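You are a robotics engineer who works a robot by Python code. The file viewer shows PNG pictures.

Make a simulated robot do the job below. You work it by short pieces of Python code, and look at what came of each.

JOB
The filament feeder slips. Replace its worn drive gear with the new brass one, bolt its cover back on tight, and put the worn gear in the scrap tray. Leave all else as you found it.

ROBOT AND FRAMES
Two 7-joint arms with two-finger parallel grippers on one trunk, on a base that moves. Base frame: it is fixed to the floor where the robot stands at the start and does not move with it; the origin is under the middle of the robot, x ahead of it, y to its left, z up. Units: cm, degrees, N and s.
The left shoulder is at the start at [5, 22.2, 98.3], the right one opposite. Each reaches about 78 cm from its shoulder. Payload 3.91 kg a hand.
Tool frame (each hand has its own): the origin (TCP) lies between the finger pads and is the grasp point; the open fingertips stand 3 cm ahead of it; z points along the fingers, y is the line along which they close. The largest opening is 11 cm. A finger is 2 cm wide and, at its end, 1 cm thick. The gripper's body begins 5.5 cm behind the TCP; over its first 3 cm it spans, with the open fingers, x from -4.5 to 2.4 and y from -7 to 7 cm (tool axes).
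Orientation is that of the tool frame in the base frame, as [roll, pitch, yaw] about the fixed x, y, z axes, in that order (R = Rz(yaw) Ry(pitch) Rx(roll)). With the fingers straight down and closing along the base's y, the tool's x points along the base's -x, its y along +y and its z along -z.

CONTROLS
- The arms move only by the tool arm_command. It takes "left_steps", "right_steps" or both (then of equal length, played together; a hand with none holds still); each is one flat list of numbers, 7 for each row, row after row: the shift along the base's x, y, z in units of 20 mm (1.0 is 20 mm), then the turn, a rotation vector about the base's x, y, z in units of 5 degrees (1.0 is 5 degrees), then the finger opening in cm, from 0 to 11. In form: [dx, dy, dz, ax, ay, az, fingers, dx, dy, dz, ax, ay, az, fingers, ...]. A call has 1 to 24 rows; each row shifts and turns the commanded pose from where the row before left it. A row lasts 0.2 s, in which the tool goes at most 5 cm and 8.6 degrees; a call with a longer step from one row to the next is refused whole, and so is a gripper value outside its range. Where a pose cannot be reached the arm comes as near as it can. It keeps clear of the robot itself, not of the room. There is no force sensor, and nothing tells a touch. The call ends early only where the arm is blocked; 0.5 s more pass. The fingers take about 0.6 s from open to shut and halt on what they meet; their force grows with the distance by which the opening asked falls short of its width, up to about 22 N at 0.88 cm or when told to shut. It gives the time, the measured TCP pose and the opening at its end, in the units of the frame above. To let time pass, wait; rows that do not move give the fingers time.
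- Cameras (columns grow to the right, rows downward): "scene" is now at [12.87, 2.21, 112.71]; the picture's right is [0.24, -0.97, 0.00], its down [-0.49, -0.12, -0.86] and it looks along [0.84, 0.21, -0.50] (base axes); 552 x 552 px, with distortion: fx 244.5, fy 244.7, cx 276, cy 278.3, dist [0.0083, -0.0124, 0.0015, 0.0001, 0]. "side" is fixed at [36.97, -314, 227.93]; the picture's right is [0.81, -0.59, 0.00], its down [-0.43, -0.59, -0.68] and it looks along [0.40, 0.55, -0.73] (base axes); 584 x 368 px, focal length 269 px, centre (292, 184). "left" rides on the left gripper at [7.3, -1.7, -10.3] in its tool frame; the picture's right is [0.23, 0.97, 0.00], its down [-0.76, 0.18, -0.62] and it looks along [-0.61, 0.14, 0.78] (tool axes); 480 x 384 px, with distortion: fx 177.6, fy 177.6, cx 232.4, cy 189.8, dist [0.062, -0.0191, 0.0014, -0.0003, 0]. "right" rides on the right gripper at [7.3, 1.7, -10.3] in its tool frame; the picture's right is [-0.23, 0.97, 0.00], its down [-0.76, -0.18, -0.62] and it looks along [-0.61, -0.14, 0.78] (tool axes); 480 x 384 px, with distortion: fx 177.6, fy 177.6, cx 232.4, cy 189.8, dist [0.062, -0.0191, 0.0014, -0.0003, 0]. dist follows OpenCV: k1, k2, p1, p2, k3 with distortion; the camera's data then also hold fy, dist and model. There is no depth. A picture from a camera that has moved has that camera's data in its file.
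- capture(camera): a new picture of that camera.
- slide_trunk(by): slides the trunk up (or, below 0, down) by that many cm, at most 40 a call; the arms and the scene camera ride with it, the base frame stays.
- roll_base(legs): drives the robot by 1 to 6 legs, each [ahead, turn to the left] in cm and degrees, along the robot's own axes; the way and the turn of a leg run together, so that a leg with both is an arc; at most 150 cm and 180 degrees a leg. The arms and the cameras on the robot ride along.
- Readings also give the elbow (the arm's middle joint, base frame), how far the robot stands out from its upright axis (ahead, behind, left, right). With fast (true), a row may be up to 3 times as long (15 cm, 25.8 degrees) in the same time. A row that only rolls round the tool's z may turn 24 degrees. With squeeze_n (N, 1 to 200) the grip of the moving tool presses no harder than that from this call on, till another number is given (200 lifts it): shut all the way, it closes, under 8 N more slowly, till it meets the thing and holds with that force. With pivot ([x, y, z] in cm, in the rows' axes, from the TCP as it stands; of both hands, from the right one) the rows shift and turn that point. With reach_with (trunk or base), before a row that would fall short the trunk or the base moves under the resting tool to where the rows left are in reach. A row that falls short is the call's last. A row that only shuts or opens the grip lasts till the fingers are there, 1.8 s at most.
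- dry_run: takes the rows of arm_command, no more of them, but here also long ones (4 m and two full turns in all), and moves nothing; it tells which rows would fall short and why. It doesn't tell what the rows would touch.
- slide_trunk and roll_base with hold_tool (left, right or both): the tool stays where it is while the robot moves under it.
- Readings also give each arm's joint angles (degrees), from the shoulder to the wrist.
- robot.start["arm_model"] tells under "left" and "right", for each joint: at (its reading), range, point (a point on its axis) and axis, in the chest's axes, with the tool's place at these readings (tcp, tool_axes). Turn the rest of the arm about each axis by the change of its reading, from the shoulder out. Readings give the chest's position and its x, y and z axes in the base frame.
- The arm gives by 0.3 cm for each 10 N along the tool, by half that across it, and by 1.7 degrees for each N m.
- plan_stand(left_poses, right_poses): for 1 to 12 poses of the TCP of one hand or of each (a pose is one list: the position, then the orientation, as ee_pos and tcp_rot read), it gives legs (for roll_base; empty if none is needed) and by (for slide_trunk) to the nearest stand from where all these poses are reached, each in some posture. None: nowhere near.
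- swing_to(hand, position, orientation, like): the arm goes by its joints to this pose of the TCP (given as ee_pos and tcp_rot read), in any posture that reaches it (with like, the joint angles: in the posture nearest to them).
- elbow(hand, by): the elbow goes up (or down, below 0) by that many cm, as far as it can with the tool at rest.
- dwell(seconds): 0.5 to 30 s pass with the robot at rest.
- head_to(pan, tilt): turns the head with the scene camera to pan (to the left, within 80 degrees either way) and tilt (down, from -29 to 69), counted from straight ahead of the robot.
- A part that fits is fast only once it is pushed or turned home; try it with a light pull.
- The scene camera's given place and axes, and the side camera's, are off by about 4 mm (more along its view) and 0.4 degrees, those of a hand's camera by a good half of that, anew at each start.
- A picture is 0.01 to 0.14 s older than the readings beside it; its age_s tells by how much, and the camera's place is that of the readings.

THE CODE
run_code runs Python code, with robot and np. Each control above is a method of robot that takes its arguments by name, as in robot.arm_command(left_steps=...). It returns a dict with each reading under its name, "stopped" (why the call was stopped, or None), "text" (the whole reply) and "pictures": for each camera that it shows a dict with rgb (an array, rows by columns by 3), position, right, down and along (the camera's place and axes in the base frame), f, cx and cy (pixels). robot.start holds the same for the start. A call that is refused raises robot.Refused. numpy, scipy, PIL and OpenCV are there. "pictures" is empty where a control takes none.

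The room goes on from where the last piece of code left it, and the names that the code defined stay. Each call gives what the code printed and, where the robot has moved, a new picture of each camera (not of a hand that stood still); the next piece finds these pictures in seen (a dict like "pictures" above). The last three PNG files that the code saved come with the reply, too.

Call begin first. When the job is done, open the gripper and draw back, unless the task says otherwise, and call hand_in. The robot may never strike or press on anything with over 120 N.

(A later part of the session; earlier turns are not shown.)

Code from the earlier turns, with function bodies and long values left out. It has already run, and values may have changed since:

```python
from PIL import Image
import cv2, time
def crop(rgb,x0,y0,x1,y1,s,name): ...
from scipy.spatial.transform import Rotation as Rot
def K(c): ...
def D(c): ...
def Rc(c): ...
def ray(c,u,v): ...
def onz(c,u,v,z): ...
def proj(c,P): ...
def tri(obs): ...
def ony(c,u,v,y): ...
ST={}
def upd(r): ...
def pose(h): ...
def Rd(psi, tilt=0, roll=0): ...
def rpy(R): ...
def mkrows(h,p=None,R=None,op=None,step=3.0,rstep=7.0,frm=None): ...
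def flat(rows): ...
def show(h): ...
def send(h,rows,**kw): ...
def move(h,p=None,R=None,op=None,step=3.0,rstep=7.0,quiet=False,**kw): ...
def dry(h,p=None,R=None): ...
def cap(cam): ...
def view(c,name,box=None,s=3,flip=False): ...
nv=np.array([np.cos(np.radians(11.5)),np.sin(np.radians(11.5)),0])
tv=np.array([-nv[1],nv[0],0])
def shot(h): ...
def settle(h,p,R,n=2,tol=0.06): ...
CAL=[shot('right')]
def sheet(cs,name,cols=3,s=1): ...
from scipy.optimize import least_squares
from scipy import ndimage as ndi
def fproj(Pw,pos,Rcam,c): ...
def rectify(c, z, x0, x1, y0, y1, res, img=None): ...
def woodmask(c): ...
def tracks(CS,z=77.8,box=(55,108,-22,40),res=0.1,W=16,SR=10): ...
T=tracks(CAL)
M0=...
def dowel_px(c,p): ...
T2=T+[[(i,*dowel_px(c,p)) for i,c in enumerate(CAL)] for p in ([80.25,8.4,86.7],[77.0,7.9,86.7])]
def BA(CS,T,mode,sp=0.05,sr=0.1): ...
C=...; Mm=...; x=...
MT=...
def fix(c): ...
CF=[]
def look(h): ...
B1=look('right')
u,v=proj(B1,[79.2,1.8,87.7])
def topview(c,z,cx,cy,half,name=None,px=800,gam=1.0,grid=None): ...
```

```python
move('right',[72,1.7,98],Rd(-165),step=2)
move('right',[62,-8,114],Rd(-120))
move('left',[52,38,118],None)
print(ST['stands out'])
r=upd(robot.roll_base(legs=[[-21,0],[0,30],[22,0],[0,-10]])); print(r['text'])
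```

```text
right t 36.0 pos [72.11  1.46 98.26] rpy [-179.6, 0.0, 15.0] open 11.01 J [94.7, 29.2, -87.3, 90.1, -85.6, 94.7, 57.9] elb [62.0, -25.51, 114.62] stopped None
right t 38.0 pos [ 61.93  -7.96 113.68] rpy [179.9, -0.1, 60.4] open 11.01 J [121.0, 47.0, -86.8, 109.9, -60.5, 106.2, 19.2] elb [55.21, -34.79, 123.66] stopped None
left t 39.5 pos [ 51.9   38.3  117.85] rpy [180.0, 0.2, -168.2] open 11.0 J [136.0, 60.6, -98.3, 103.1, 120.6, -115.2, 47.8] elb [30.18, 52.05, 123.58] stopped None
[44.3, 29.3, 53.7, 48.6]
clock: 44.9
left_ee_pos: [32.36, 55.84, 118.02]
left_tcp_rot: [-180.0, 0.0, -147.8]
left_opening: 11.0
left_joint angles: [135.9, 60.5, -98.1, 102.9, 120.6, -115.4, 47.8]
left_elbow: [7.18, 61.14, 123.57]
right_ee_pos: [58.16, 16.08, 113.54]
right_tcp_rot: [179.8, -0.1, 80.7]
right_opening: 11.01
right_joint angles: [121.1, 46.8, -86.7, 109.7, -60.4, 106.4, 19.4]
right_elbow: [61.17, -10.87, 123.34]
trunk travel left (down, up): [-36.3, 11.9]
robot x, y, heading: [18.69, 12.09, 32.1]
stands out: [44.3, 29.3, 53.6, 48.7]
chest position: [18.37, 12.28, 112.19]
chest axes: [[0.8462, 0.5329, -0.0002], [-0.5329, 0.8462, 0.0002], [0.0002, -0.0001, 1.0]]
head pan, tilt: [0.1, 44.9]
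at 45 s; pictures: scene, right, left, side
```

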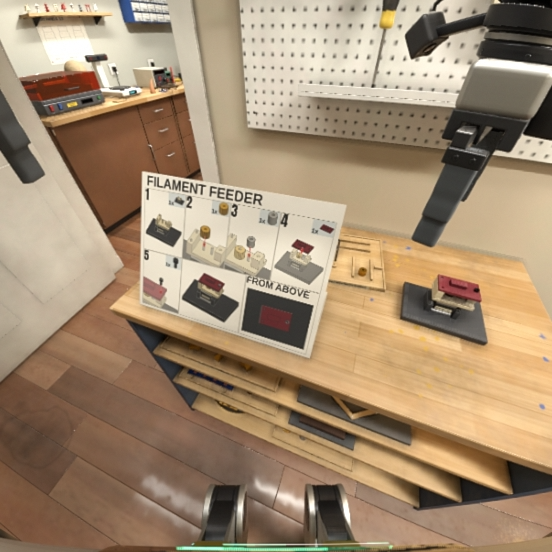

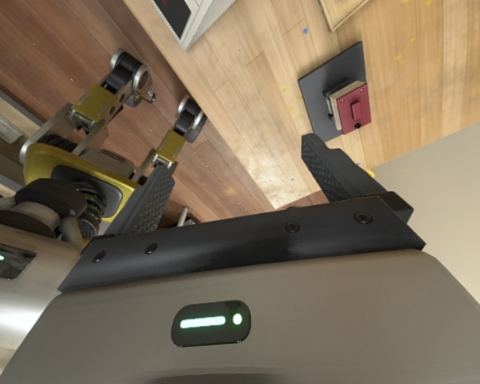

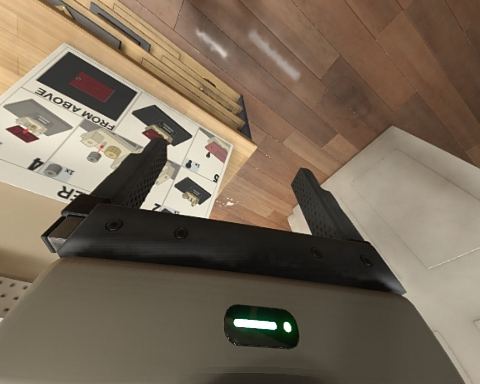

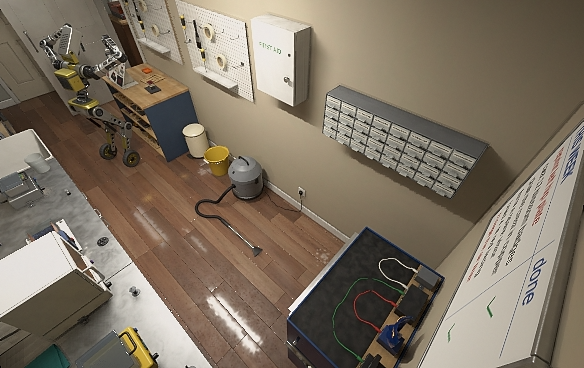

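```python
S4=seen['scene']
for z in (45,52):
    for uv in ((342,487),(348,495),(312,486)):
        print(z,uv,onz(S4,*uv,z)@nv)
R4=look('right')
print(proj(R4,[[79.43,1.83,87.5],[80.05,8.33,86.9],[76.87,7.87,86.9]]))
view(R4,'a.png',(290,30,400,150),8)
view(S4,'b.png',(130,160,360,370),5)
```

```text
45 (342, 487) 43.83717409617273
45 (348, 495) 42.84334414816966
45 (312, 486) 41.40270419721121
52 (342, 487) 42.79008082525475
52 (348, 495) 41.88395649545668
52 (312, 486) 40.57045320179411
[[357.46 125.84]
 [360.6   89.46]
 [341.19  99.95]]
at 45 s; pictures: a.png, b.png
```

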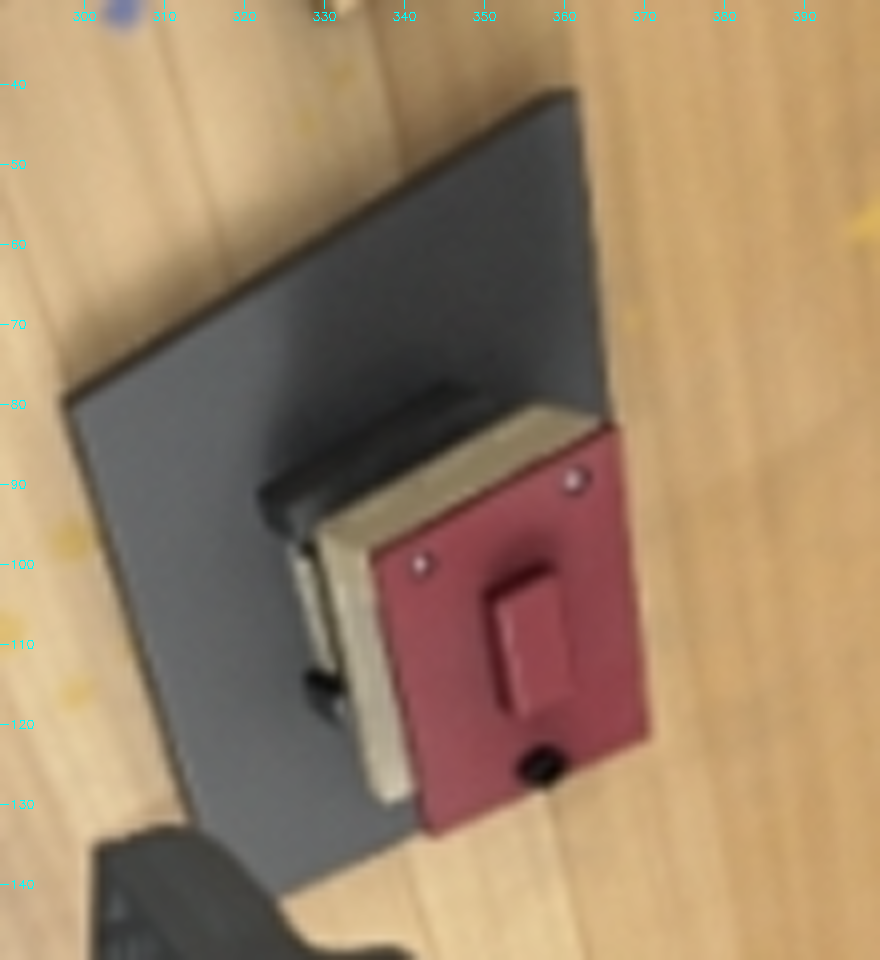

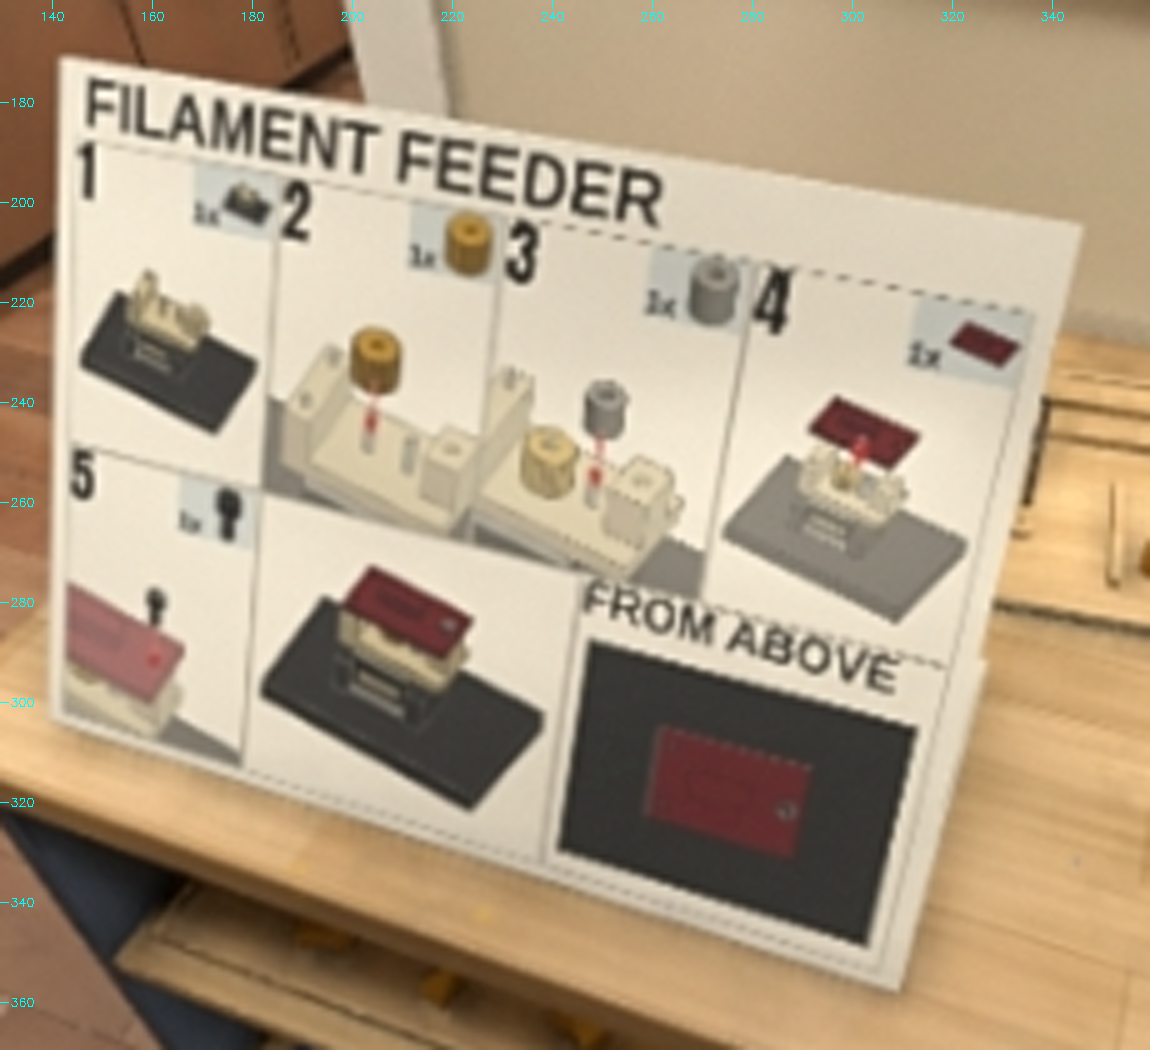

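```python
r=upd(robot.roll_base(legs=[[5.8,0]])); print(r['text'])
upd(robot.head_to(pan=-25,tilt=45))
def nt(n,t,z): return n*nv+t*tv+np.array([0,0,z])
def tont(p): p=np.array(p); return np.array([p@nv,p@tv,p[2]])
move('right',nt(76,0,105),Rd(-165,-15))
print(tont(ST['right_elbow']))
dry('right',nt(86,10,92),Rd(-165,-20))
```

```text
clock: 47.8
left_ee_pos: [35.02, 57.5, 117.91]
left_tcp_rot: [-180.0, 0.0, -147.8]
left_opening: 11.0
left_joint angles: [135.9, 60.5, -98.1, 102.9, 120.6, -115.3, 47.8]
left_elbow: [9.7, 62.81, 123.87]
right_ee_pos: [60.63, 17.76, 113.78]
right_tcp_rot: [179.8, -0.1, 80.7]
right_opening: 11.01
right_joint angles: [121.1, 46.8, -86.7, 109.7, -60.4, 106.4, 19.4]
right_elbow: [63.76, -9.59, 123.6]
trunk travel left (down, up): [-36.3, 11.9]
robot x, y, heading: [20.92, 14.07, 32.3]
stands out: [44.3, 29.3, 53.7, 48.6]
chest position: [20.92, 13.95, 112.08]
chest axes: [[0.8462, 0.5328, 0.0], [-0.5328, 0.8462, 0.0], [0.0, 0.0, 1.0]]
head pan, tilt: [0.1, 44.9]
stopped in leg 1: the robot was blocked (the scanner: something stands in the base's way); the commanded pose is now the measured one
right t 51.6 pos [ 74.32  15.19 104.56] rpy [-179.9, -15.0, 14.7] open 11.01 J [114.4, 57.7, -99.3, 107.4, -87.8, 91.0, 65.9] elb [63.47, -13.97, 118.95] stopped None
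[ 59.41 -26.34 118.95]
every row is in reach
at 52 s; pictures: scene, right, left, side
```

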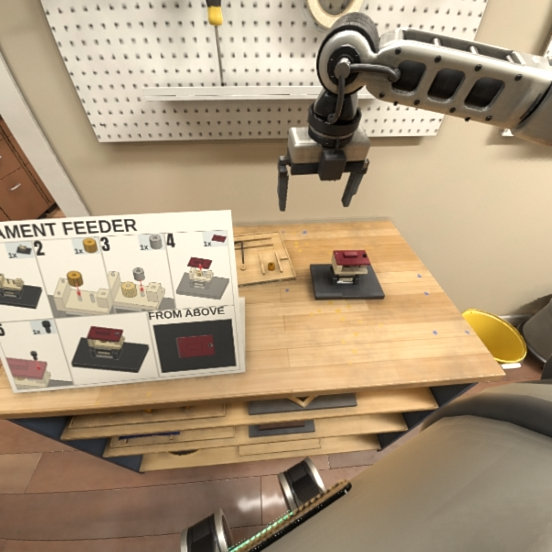

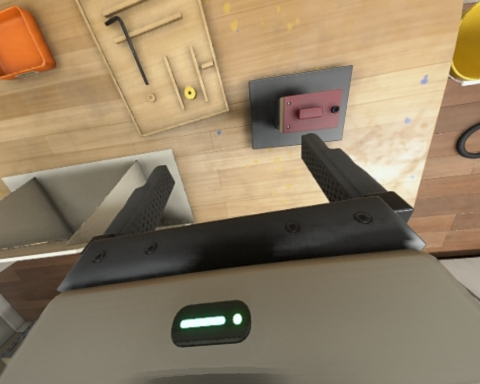

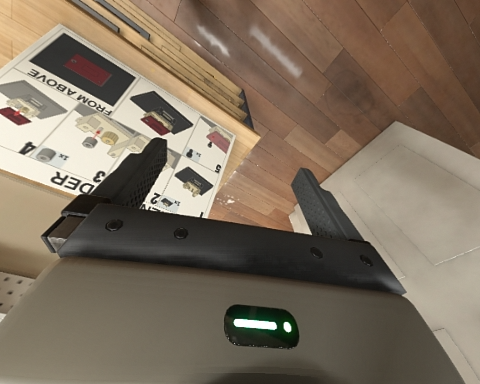

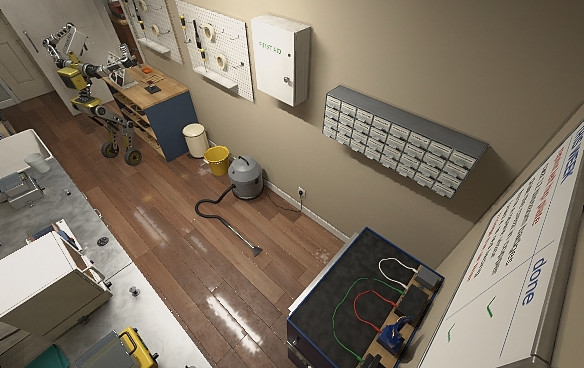

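```python
def goto(h,p,R,step=3.0,rstep=7.0,n=2,tol=0.07,op=None,quiet=False):
    if R is None: R=pose(h)[1]
    p=np.array(p,float)
    r=move(h,p,R,op=op,step=step,rstep=rstep,quiet=True)
    if not r['stopped']: settle(h,p,R,n,tol)
    if not quiet: show(h); print('   nt',tont(pose(h)[0]),'elbow nt',tont(ST[h+'_elbow']),'err',pose(h)[0]-p)
def ok(h,p,R):
    d=robot.dry_run(**{h+'_steps':flat(mkrows(h,p,R,None,8,15))})['text']
    if 'every row' not in d: print(d); return False
    return True
TR=[]
for p,R in ((nt(85,8,92),Rd(-165,-20)),(nt(89,14,88),Rd(-165,-25))):
    if ok('right',p,R):
        goto('right',p,R); TR.append(look('right'))
view(TR[-1],'a.png',(100,0,380,220),4)
```

```text
right t 54.4 pos [81.66 24.81 92.12] rpy [-179.5, -20.0, 14.5] open 11.01 J [96.4, 39.6, -104.3, 84.9, -102.6, 71.1, 66.4] elb [66.71, -4.43, 114.53] stopped None
   nt [84.97  8.03 92.12] elbow nt [ 64.49 -17.64 114.53] err [-0.04  0.02  0.12]
right t 56.6 pos [84.42 31.52 88.05] rpy [-179.8, -25.2, 15.0] open 11.01 J [89.8, 25.5, -104.6, 66.7, -107.5, 64.2, 65.6] elb [66.35, 2.94, 111.89] stopped None
   nt [89.01 14.06 88.05] elbow nt [ 65.6  -10.35 111.89] err [-0.    0.06  0.05]
at 57 s; pictures: scene, right, side, a.png
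```

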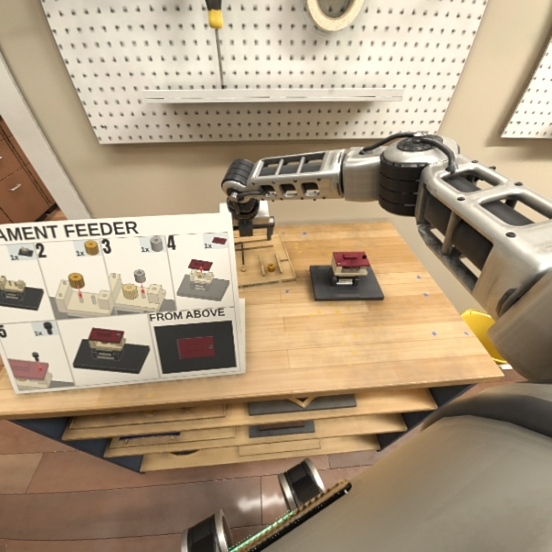

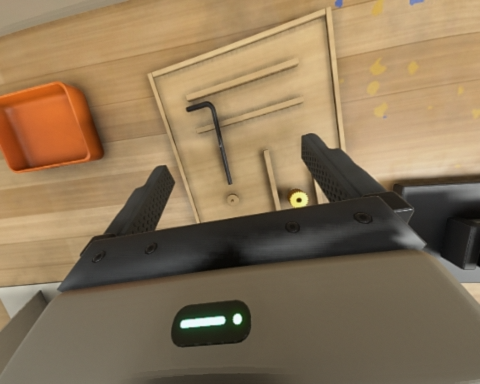

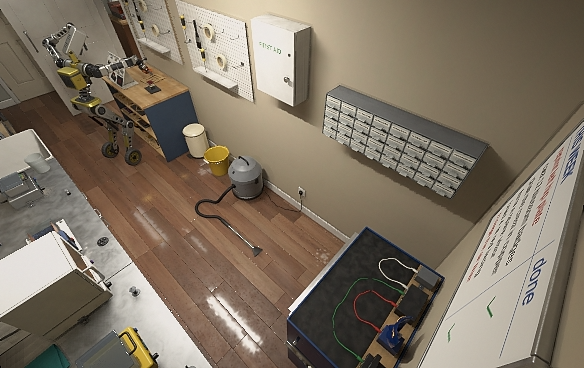

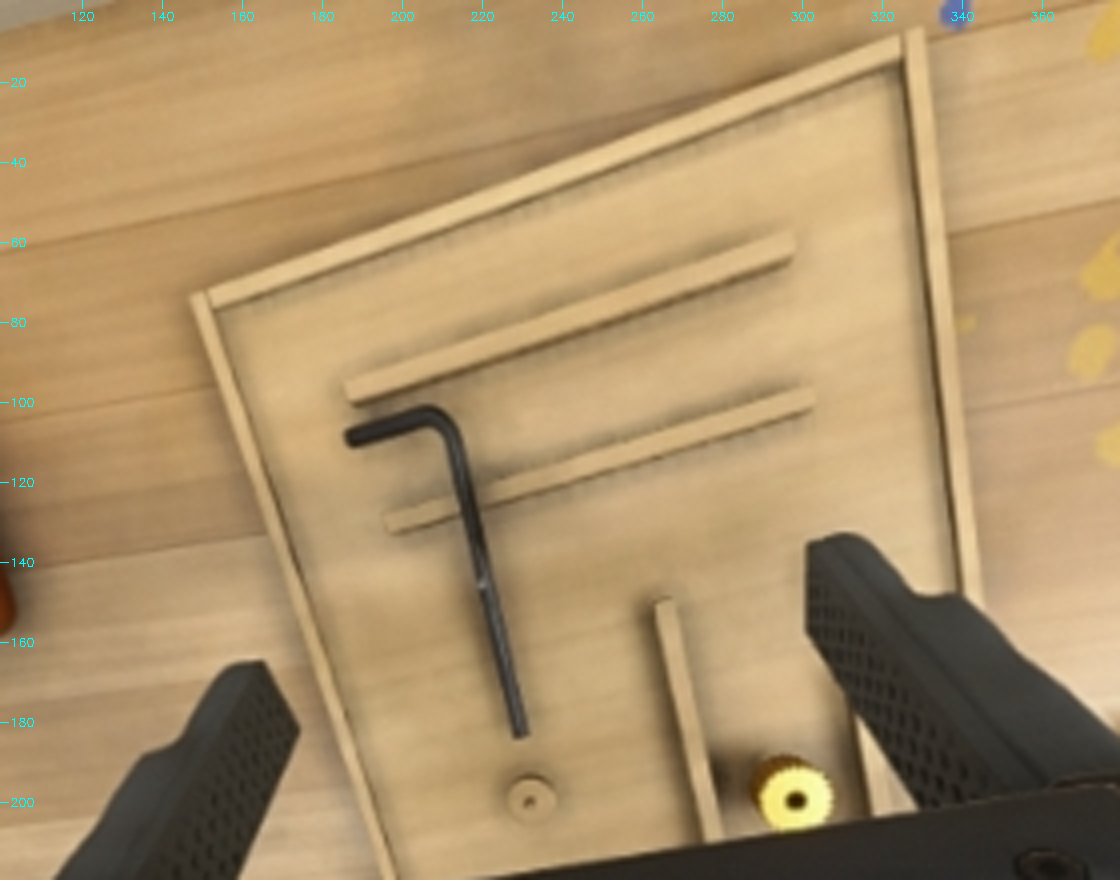

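```python
for p,R in ((nt(91,15.5,84),Rd(-165,-25)),(nt(84,13,85),Rd(-165,-5)),(nt(80,8,86),Rd(-165,0)),(nt(89,12,86),Rd(-110,0,25))):
    if ok('right',p,R):
        goto('right',p,R,step=2); TR.append(look('right'))
sheet(TR,'a.png')
```

```text
right t 58.9 pos [86.04 33.35 84.34] rpy [179.7, -24.8, 15.5] open 11.01 J [84.5, 18.5, -104.2, 52.9, -106.8, 60.2, 59.9] elb [65.37, 6.63, 109.18] stopped None
   nt [90.96 15.53 84.34] elbow nt [ 65.38  -6.54 109.18] err [-0.04  0.02  0.34]
right t 61.4 pos [79.86 29.42 85.1 ] rpy [-180.0, -5.0, 15.2] open 11.01 J [87.2, 24.8, -101.9, 61.7, -90.0, 74.4, 54.7] elb [66.58, 3.68, 110.23] stopped None
   nt [84.12 12.91 85.1 ] elbow nt [ 65.98  -9.67 110.23] err [ 0.14 -0.07  0.1 ]
right t 63.7 pos [76.78 23.88 86.12] rpy [179.9, 0.1, 14.8] open 11.01 J [89.0, 36.6, -101.8, 77.9, -88.2, 77.8, 58.5] elb [67.03, -2.76, 111.32] stopped None
   nt [80.    8.09 86.12] elbow nt [ 65.13 -16.07 111.32] err [-0.02  0.09  0.12]
right t 66.9 pos [84.84 29.5  85.99] rpy [155.2, 0.2, 70.0] open 11.01 J [89.8, 17.5, -110.1, 55.7, -104.3, 74.5, 6.0] elb [65.4, 7.16, 111.09] stopped None
   nt [89.02 11.99 85.99] elbow nt [ 65.51  -6.02 111.09] err [ 0.02 -0.   -0.01]
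at 67 s; pictures: scene, right, side, a.png
```

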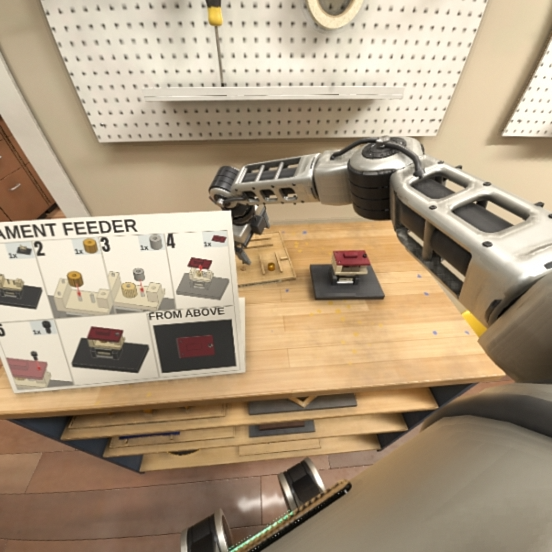

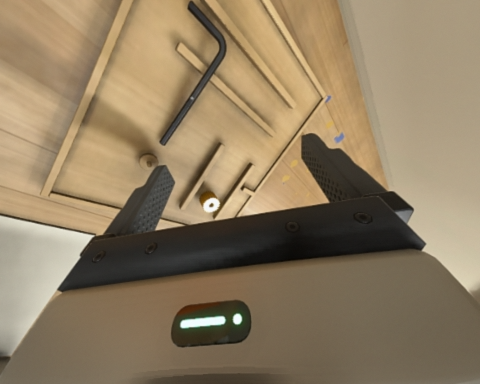

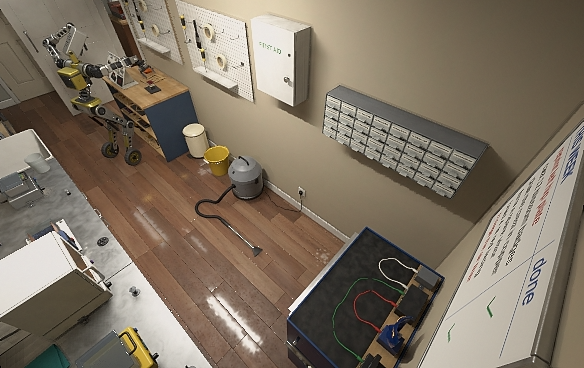

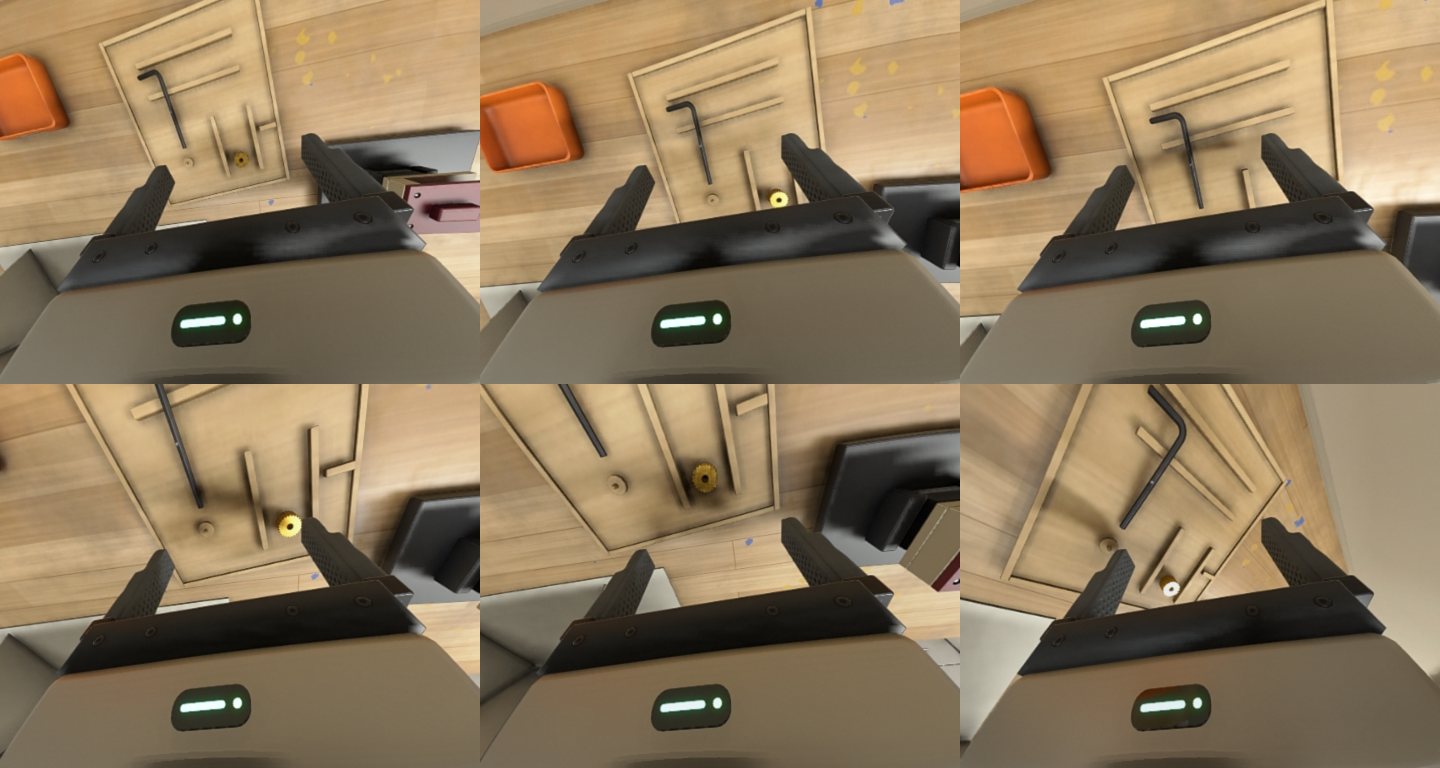

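```python
goto('right',nt(86,9,92),Rd(-165,-20))
view(TR[5],'a.png',(130,0,250,180),7)
a=topview(TR[4],80.15,81.6,24.7,2,px=500); b=topview(TR[4],79.2,80.6,32.3,2,px=500); c_=topview(TR[3],80.15,81.6,24.7,2,px=500); d=topview(TR[3],79.2,80.6,32.3,2,px=500)
Image.fromarray(np.vstack([np.hstack([a,b]),np.hstack([c_,d])])).save('b.png')
view(TR[2],'c.png',(170,95,270,215),9)
```

```text
right t 70.3 pos [82.5  25.97 92.  ] rpy [-179.9, -20.1, 15.3] open 11.01 J [93.8, 37.1, -101.2, 80.4, -103.6, 72.1, 63.9] elb [67.03, -2.78, 113.81] stopped None
   nt [86.02  9.   92.  ] elbow nt [ 65.13 -16.09 113.81] err [0.02 0.01 0.  ]
at 70 s; pictures: scene, right, side, a.png, b.png, c.png
```

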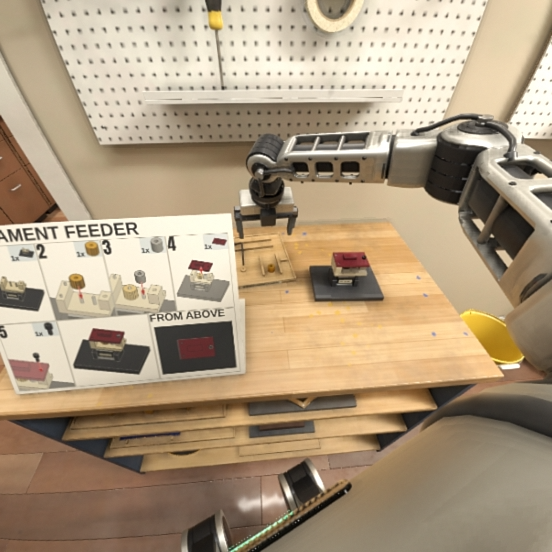

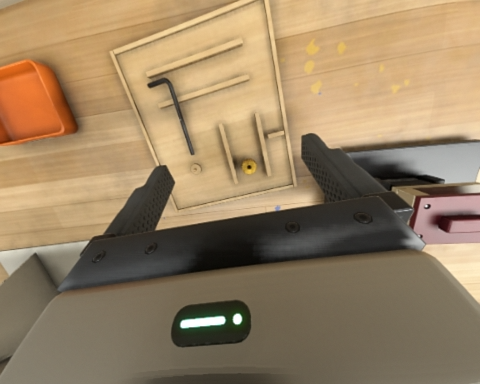

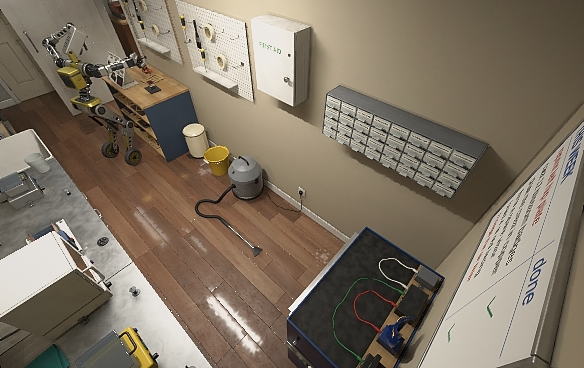

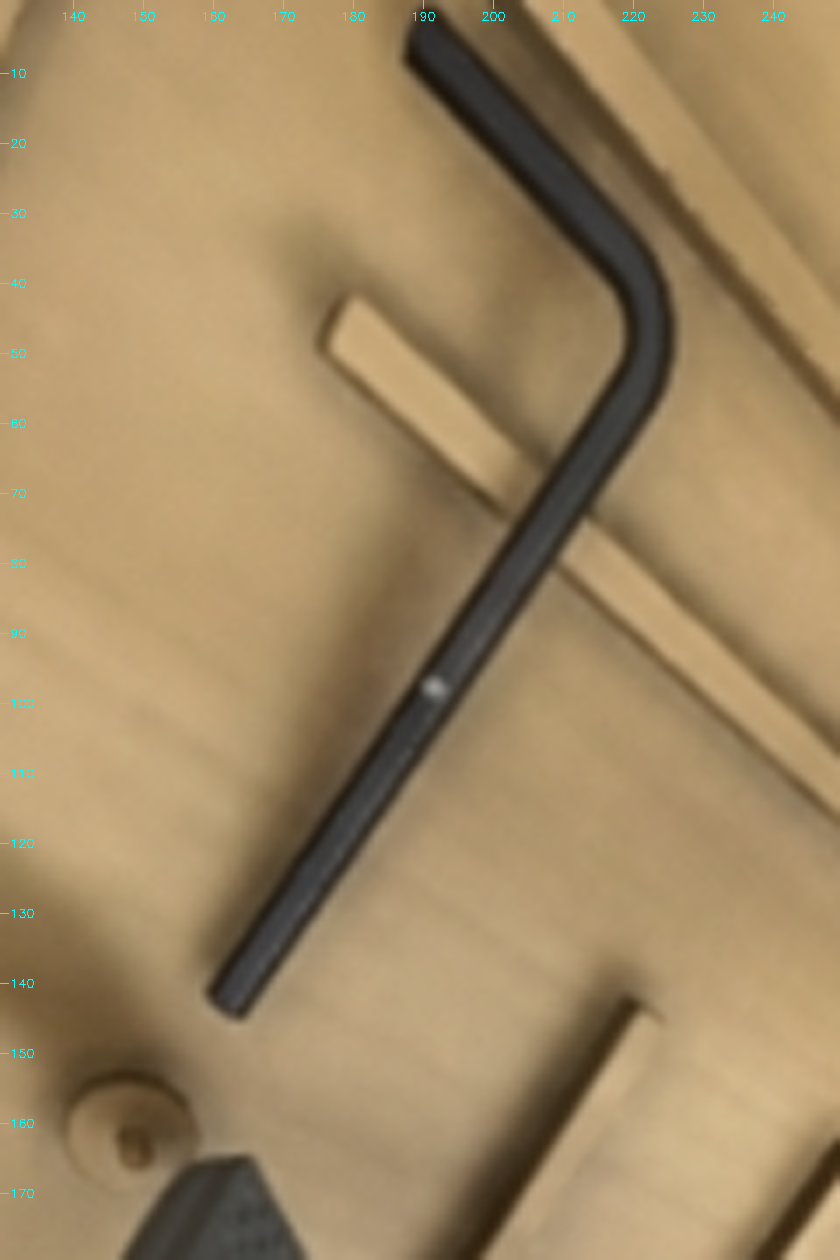

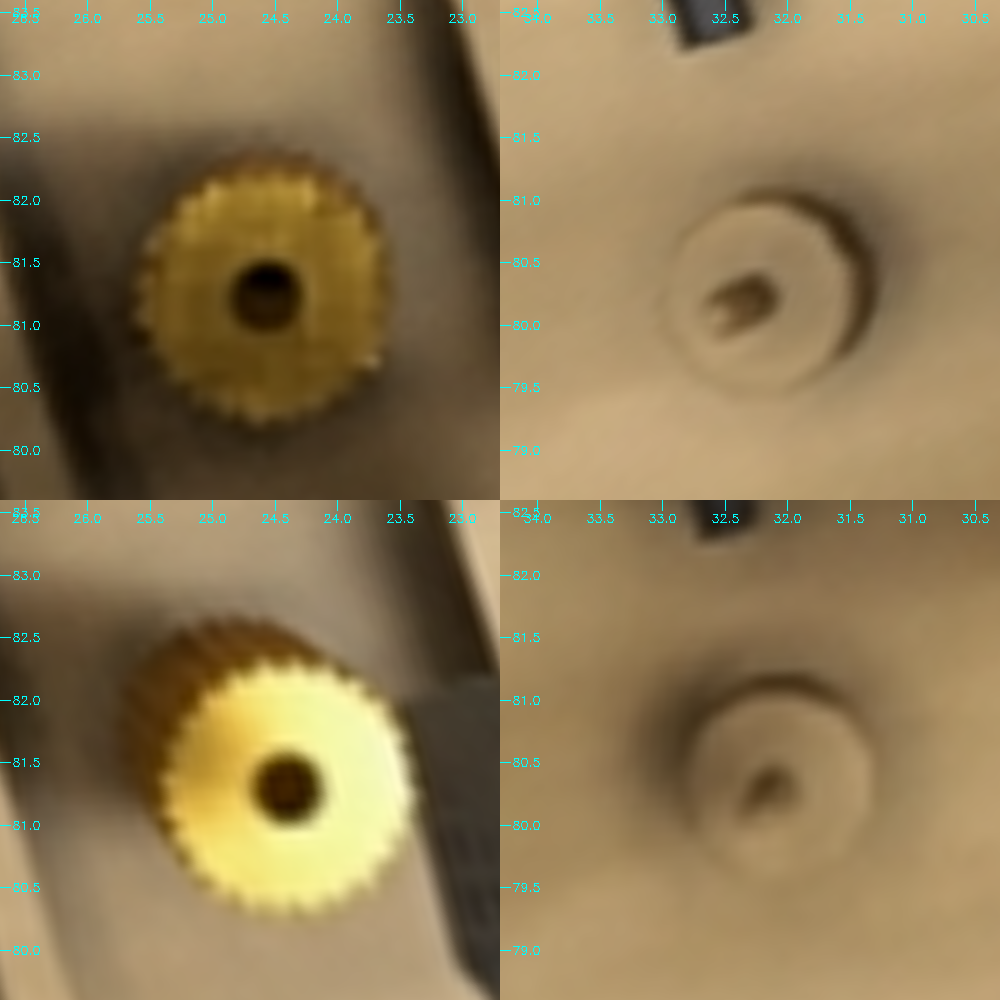

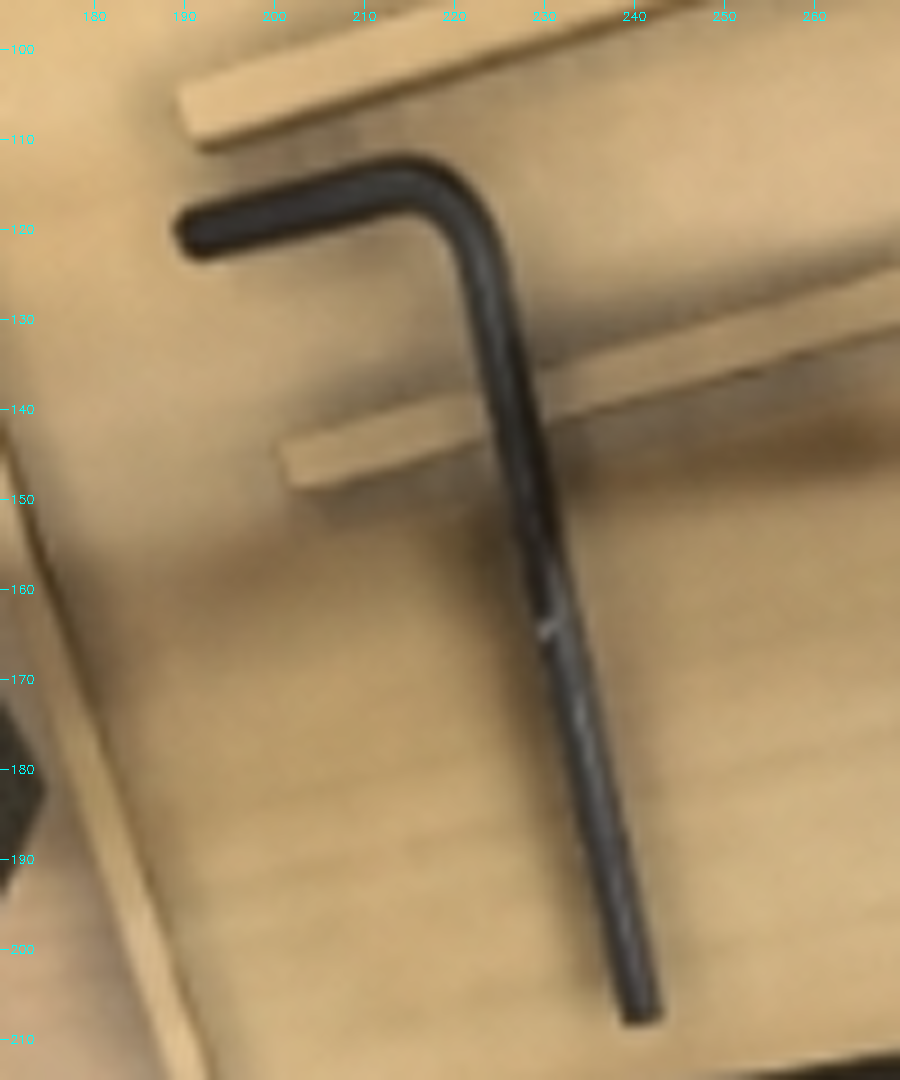

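```python
def gray(c):
    if 'g' not in c: c['g']=c['rgb'][...,0].astype(float)
    return c['g']
def band(c,P,d,rad=0.27,ext=2.2,minc=25):
    a=proj(c,P); b=proj(c,P+0.1*d); e=(b-a)/np.linalg.norm(b-a); nn=np.array([-e[1],e[0]])
    vd=P-c['position']; sd=np.cross(vd,d); sd/=np.linalg.norm(sd); w=abs((proj(c,P+rad*sd)-a)@nn)
    s=np.arange(-w*ext-1.5,w*ext+1.5,0.1); pts=a+s[:,None]*nn
    if pts.min()<1 or pts[:,0].max()>478 or pts[:,1].max()>382: return None
    pr=np.mean([ndi.map_coordinates(gray(c),(pts+k*e)[:,::-1].T,order=1) for k in(-1,0,1)],0)
    mid=len(s)//2; k=int(w*14); i0=mid-k+np.argmin(ndi.uniform_filter1d(pr,int(w*14)+1)[mid-k:mid+k+1])
    ed=[]
    for sg in(-1,1):
        q=pr[i0::sg]; bg=q[min(len(q)-1,int(w*10+22))]; lo=q[:int(w*10+5)].min() if len(q)>2 else 0
        if bg-lo<minc: return None
        j=np.argmax(q>(bg+lo)/2); ed.append(s[i0]+sg*j*0.1)
    if not 0.65<(ed[1]-ed[0])/(2*w)<1.4: return None
    return a+nn*(ed[0]+ed[1])/2,nn,(ed[1]-ed[0])/(2*w)*2*rad
def fitkey(cs,O,Rk,La=(1.2,8.5),Ls=(1.0,2.6),it=3,skip=None,verbose=True,prior=None):
    # Rk columns: a (long), s (short), w
    for _ in range(it):
        ob=[]
        for ci,c in enumerate(cs):
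            for ax,rg,nn_ in((0,La,14),(1,Ls,7)):
                for l in np.linspace(*rg,nn_):
                    if skip and skip(ci,ax,l): continue
                    b=band(c,O+Rk[:,ax]*l,Rk[:,ax])
                    if b: ob.append((c,ax,l,*b))
        def res(x):
            R=Rot.from_rotvec(x[3:]).as_matrix()@Rk
            return np.r_[[(fproj(O+x[:3]+R[:,ax]*l,c['position'],Rc(c),c)-uv)@nn for c,ax,l,uv,nn,w in ob],x[:3]*0.2,x[3:]*1]
        s=least_squares(res,np.zeros(6),loss='soft_l1',f_scale=0.3)
        O=O+s.x[:3];Rk=Rot.from_rotvec(s.x[3:]).as_matrix()@Rk
    if verbose: print('n',[(sum(o[0] is c and o[1]==0 for o in ob),sum(o[0] is c and o[1]==1 for o in ob)) for c in cs],'rms',np.sqrt(np.mean(s.fun**2)).round(2),'width',np.median([o[5] for o in ob]).round(3),'O',O,'a',Rk[:,0].round(3),'s',Rk[:,1].round(3))
    return O,Rk
print(tri([(TR[5],162,143),(TR[2],240.5,208),(TR[1],229.5,183.5)]))
print(tri([(TR[5],189.5,4),(TR[2],189.7,120.3),(TR[1],186.5,108.7)]))
print(tri([(TR[5],191.3,97.5),(TR[2],230.2,164),(TR[1],219.7,145.5)]))
def frame(a,s):
    a=np.array(a,float);a/=np.linalg.norm(a);s=np.array(s,float);s-=a*(s@a);s/=np.linalg.norm(s);return np.c_[a,s,np.cross(a,s)]
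KO,KR=fitkey([TR[0],TR[1],TR[2],TR[5]],np.array([91.1,35.0,79.6]),frame([-8.7,-2.5,-1],[-0.6,2.9,-0.9]),it=5)
print('gear',tri([(TR[4],*proj(TR[4],[81.23,24.57,80.15])),(TR[3],*proj(TR[3],[81.28,24.4,80.15])),(TR[5],211.5,205.5),(TR[1],298.2,199.3)]))
print('rail end',tri([(TR[5],178,45.5),(TR[2],201,146)]))
```

```text
(array([82.42, 32.66, 79.26]), [[-0.4, 1.1], [0.4, -0.8], [-0.6, -0.1]])
(array([90.59, 37.98, 79.15]), [[0.0, -0.5], [1.1, 0.1], [-0.7, 0.0]])
(array([86.87, 33.93, 79.77]), [[-0.3, 0.3], [0.5, -0.1], [-0.5, -0.2]])
n [(14, 7), (14, 7), (13, 7), (14, 7)] rms 0.43 width 0.543 O [91.19 34.96 80.24] a [-0.96 -0.25 -0.13] s [-0.2   0.93 -0.32]
gear (array([81.37, 24.54, 80.38]), [[0.4, -1.4], [-0.7, -0.2], [-0.3, 0.5], [0.2, 0.5]])
rail end (array([88.32, 36.83, 79.65]), [[0.1, -0.5], [0.2, 0.2]])
at 70 s; pictures: none, as the robot has not moved
```

```python
AM=robot.start['arm_model']
def fk(h,q,chest=None):
    m=AM[h]; R=np.eye(3); t=np.zeros(3); pts=[];axs=[]
    for i in range(7):
        p=R@np.array(m['point'][i])+t; a=R@np.array(m['axis'][i]); a/=np.linalg.norm(a); pts.append(p);axs.append(a)
        Q=Rot.from_rotvec(a*np.radians(q[i]-m['at'][i])).as_matrix(); R=Q@R; t=Q@(t-p)+p
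    p=R@np.array(m['tcp'])+t; Rt=R@np.array(m['tool_axes']).T
    cp,cR=chest if chest is not None else (np.array(ST['chest position']),np.array(ST['chest axes']).T)
    return cp+cR@p,cR@Rt,cp+np.array(pts)@cR.T
def chest_at(n,t,hd,z=112): return nt(n,t,z),Rot.from_euler('z',hd,degrees=True).as_matrix()
def ik(h,p,R,q0=None,chest=None,w=0.002):
    q0=np.array(ST[h+'_joint angles'] if q0 is None else q0,float); rg=np.array(AM[h]['range'])
    def res(q):
        a,b,_=fk(h,q,chest); return np.r_[a-p,Rot.from_matrix(b@R.T).as_rotvec(degrees=True)*0.3,w*(q-q0)]
    s=least_squares(res,np.clip(q0,rg[:,0]+1,rg[:,1]-1),bounds=(rg[:,0],rg[:,1]))
    return s.x,np.linalg.norm(s.fun[:6])
for h in('left','right'):
    a,b,pts=fk(h,ST[h+'_joint angles']); print(a-pose(h)[0],Rot.from_matrix(b@pose(h)[1].T).as_rotvec(degrees=True),pts[3]-ST[h+'_elbow'])
goto('right',nt(66,-20,104),Rd(-165,-10),n=0)
r=upd(robot.roll_base(legs=[[0,22]])); print(r['text'])
upd(robot.head_to(pan=-40,tilt=45))
```

```text
[-0.08  0.02  0.02] [ 0.02  0.02 -0.01] [-0.14 -0.45  0.1 ]
[-0.05  0.03 -0.01] [-0.02  0.02 -0.21] [-0.25  0.03 -0.01]
right t 73.3 pos [ 68.73  -6.41 104.02] rpy [-179.9, -10.1, 15.1] open 11.01 J [111.8, 100.2, -86.3, 124.7, -85.4, 105.3, 41.5] elb [50.0, -28.94, 111.2] stopped None
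   nt [ 66.07 -19.98 104.02] elbow nt [ 43.23 -38.33 111.2 ] err [0.07 0.03 0.02]
clock: 75.0
left_ee_pos: [17.15, 59.6, 117.93]
left_tcp_rot: [180.0, 0.0, -125.1]
left_opening: 11.0
left_joint angles: [135.7, 60.7, -98.1, 103.1, 120.6, -115.2, 47.9]
left_elbow: [-8.15, 54.76, 123.81]
right_ee_pos: [72.86, 13.49, 103.92]
right_tcp_rot: [180.0, -10.0, 37.6]
right_opening: 11.01
right_joint angles: [111.6, 100.1, -86.3, 124.8, -85.4, 105.2, 41.9]
right_elbow: [64.66, -14.38, 111.32]
trunk travel left (down, up): [-36.4, 11.8]
robot x, y, heading: [20.95, 14.24, 54.8]
stands out: [39.9, 29.3, 53.7, 57.8]
chest position: [21.02, 13.99, 112.27]
chest axes: [[0.5767, 0.817, 0.0], [-0.817, 0.5767, -0.0001], [-0.0001, 0.0001, 1.0]]
head pan, tilt: [-25.0, 44.9]
at 76 s; pictures: scene, right, left, side
```

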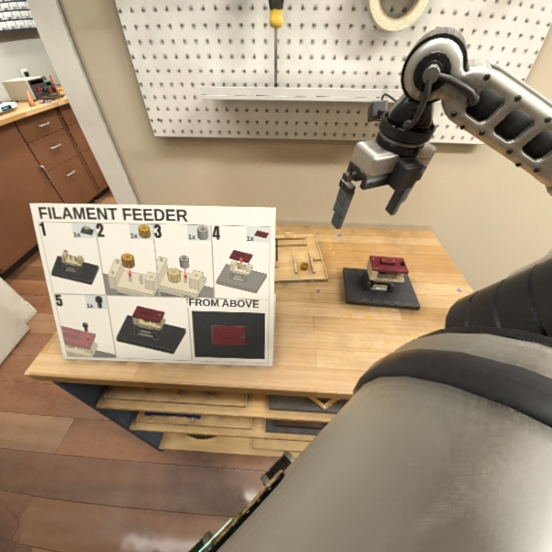

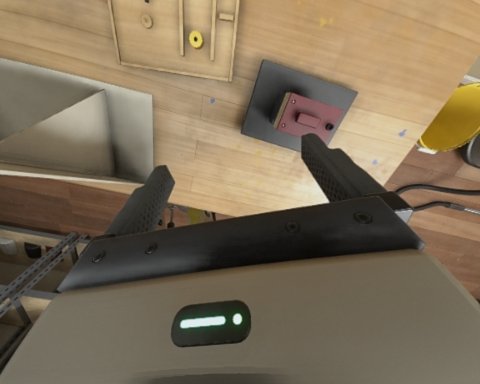

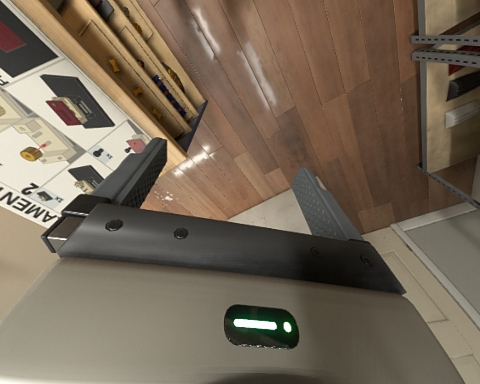

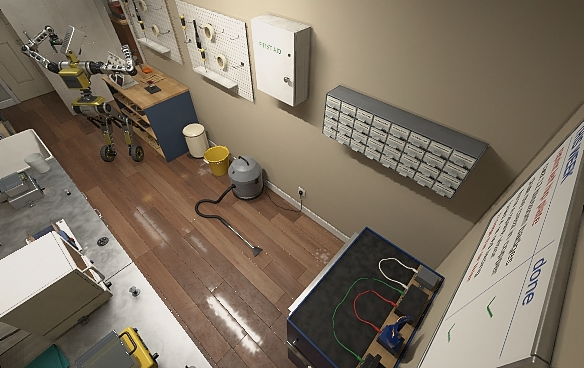

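```python
def Rzx(z,x):
    z=np.array(z,float);z/=np.linalg.norm(z);x=np.array(x,float);x-=z*(x@z);x/=np.linalg.norm(x);return np.c_[x,np.cross(z,x),z]
ah=-KR[:,0]*[1,1,0]; ah/=np.linalg.norm(ah); sh=np.array([-ah[1],ah[0],0])
RK=Rzx(ah*np.tan(np.radians(5))+sh*np.tan(np.radians(6))-[0,0,1],-KR[:,0])
G=KO+4.1*KR[:,0]; PK=G-RK[:,2]*(3-0.5); print(G,PK,rpy(RK))
def mark(c,pts,box,s,name,lines=()):
    view(c,name,box,s); im=np.array(Image.open(name)); x0,y0=max(int(box[0]),0),max(int(box[1]),0)
    f=lambda p:tuple(int(round(v)) for v in (proj(c,p)-[x0,y0]+0.5)*s)
    for p in pts: cv2.drawMarker(im,f(p),(0,255,0),cv2.MARKER_CROSS,9,1)
    for a,b in lines: cv2.line(im,f(a),f(b),(0,255,255),1)
    Image.fromarray(im).save(name)
def tips(c,op=None):
    o=(c['op'] if op is None else op)/2
    return [c['tp']+c['tR']@[x,y,3] for x in(-1,1) for y in(-o,o)]
goto('right',nt(84,6,95),RK,n=0,op=2.0)
if ok('right',PK,RK):
    goto('right',PK-RK[:,2]*4,RK)
    c=look('right'); mark(c,tips(c)+[KO,G,KO+9.1*KR[:,0],KO+3.3*KR[:,1]],(160,40,310,220),6,'a.png')
```

```text
[87.26 33.94 79.71] [87.11 33.63 82.19] [-174.04   -5.03   14.84]
right t 77.9 pos [81.13 22.66 95.02] rpy [-174.1, -4.7, 15.1] open 2.06 J [97.7, 81.5, -95.5, 99.1, -89.2, 84.4, 57.1] elb [69.29, -6.55, 112.88] stopped None
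   nt [84.02  6.03 95.02] elbow nt [ 66.59 -20.23 112.88] err [0.01 0.03 0.02]
right t 80.5 pos [86.79 33.29 86.26] rpy [-174.0, -4.8, 15.0] open 2.06 J [84.9, 56.3, -97.5, 65.9, -87.4, 70.6, 49.0] elb [71.71, 6.16, 110.8] stopped None
   nt [91.68 15.32 86.26] elbow nt [ 71.5   -8.26 110.8 ] err [-0.09  0.15  0.11]
at 81 s; pictures: scene, right, side, a.png
```

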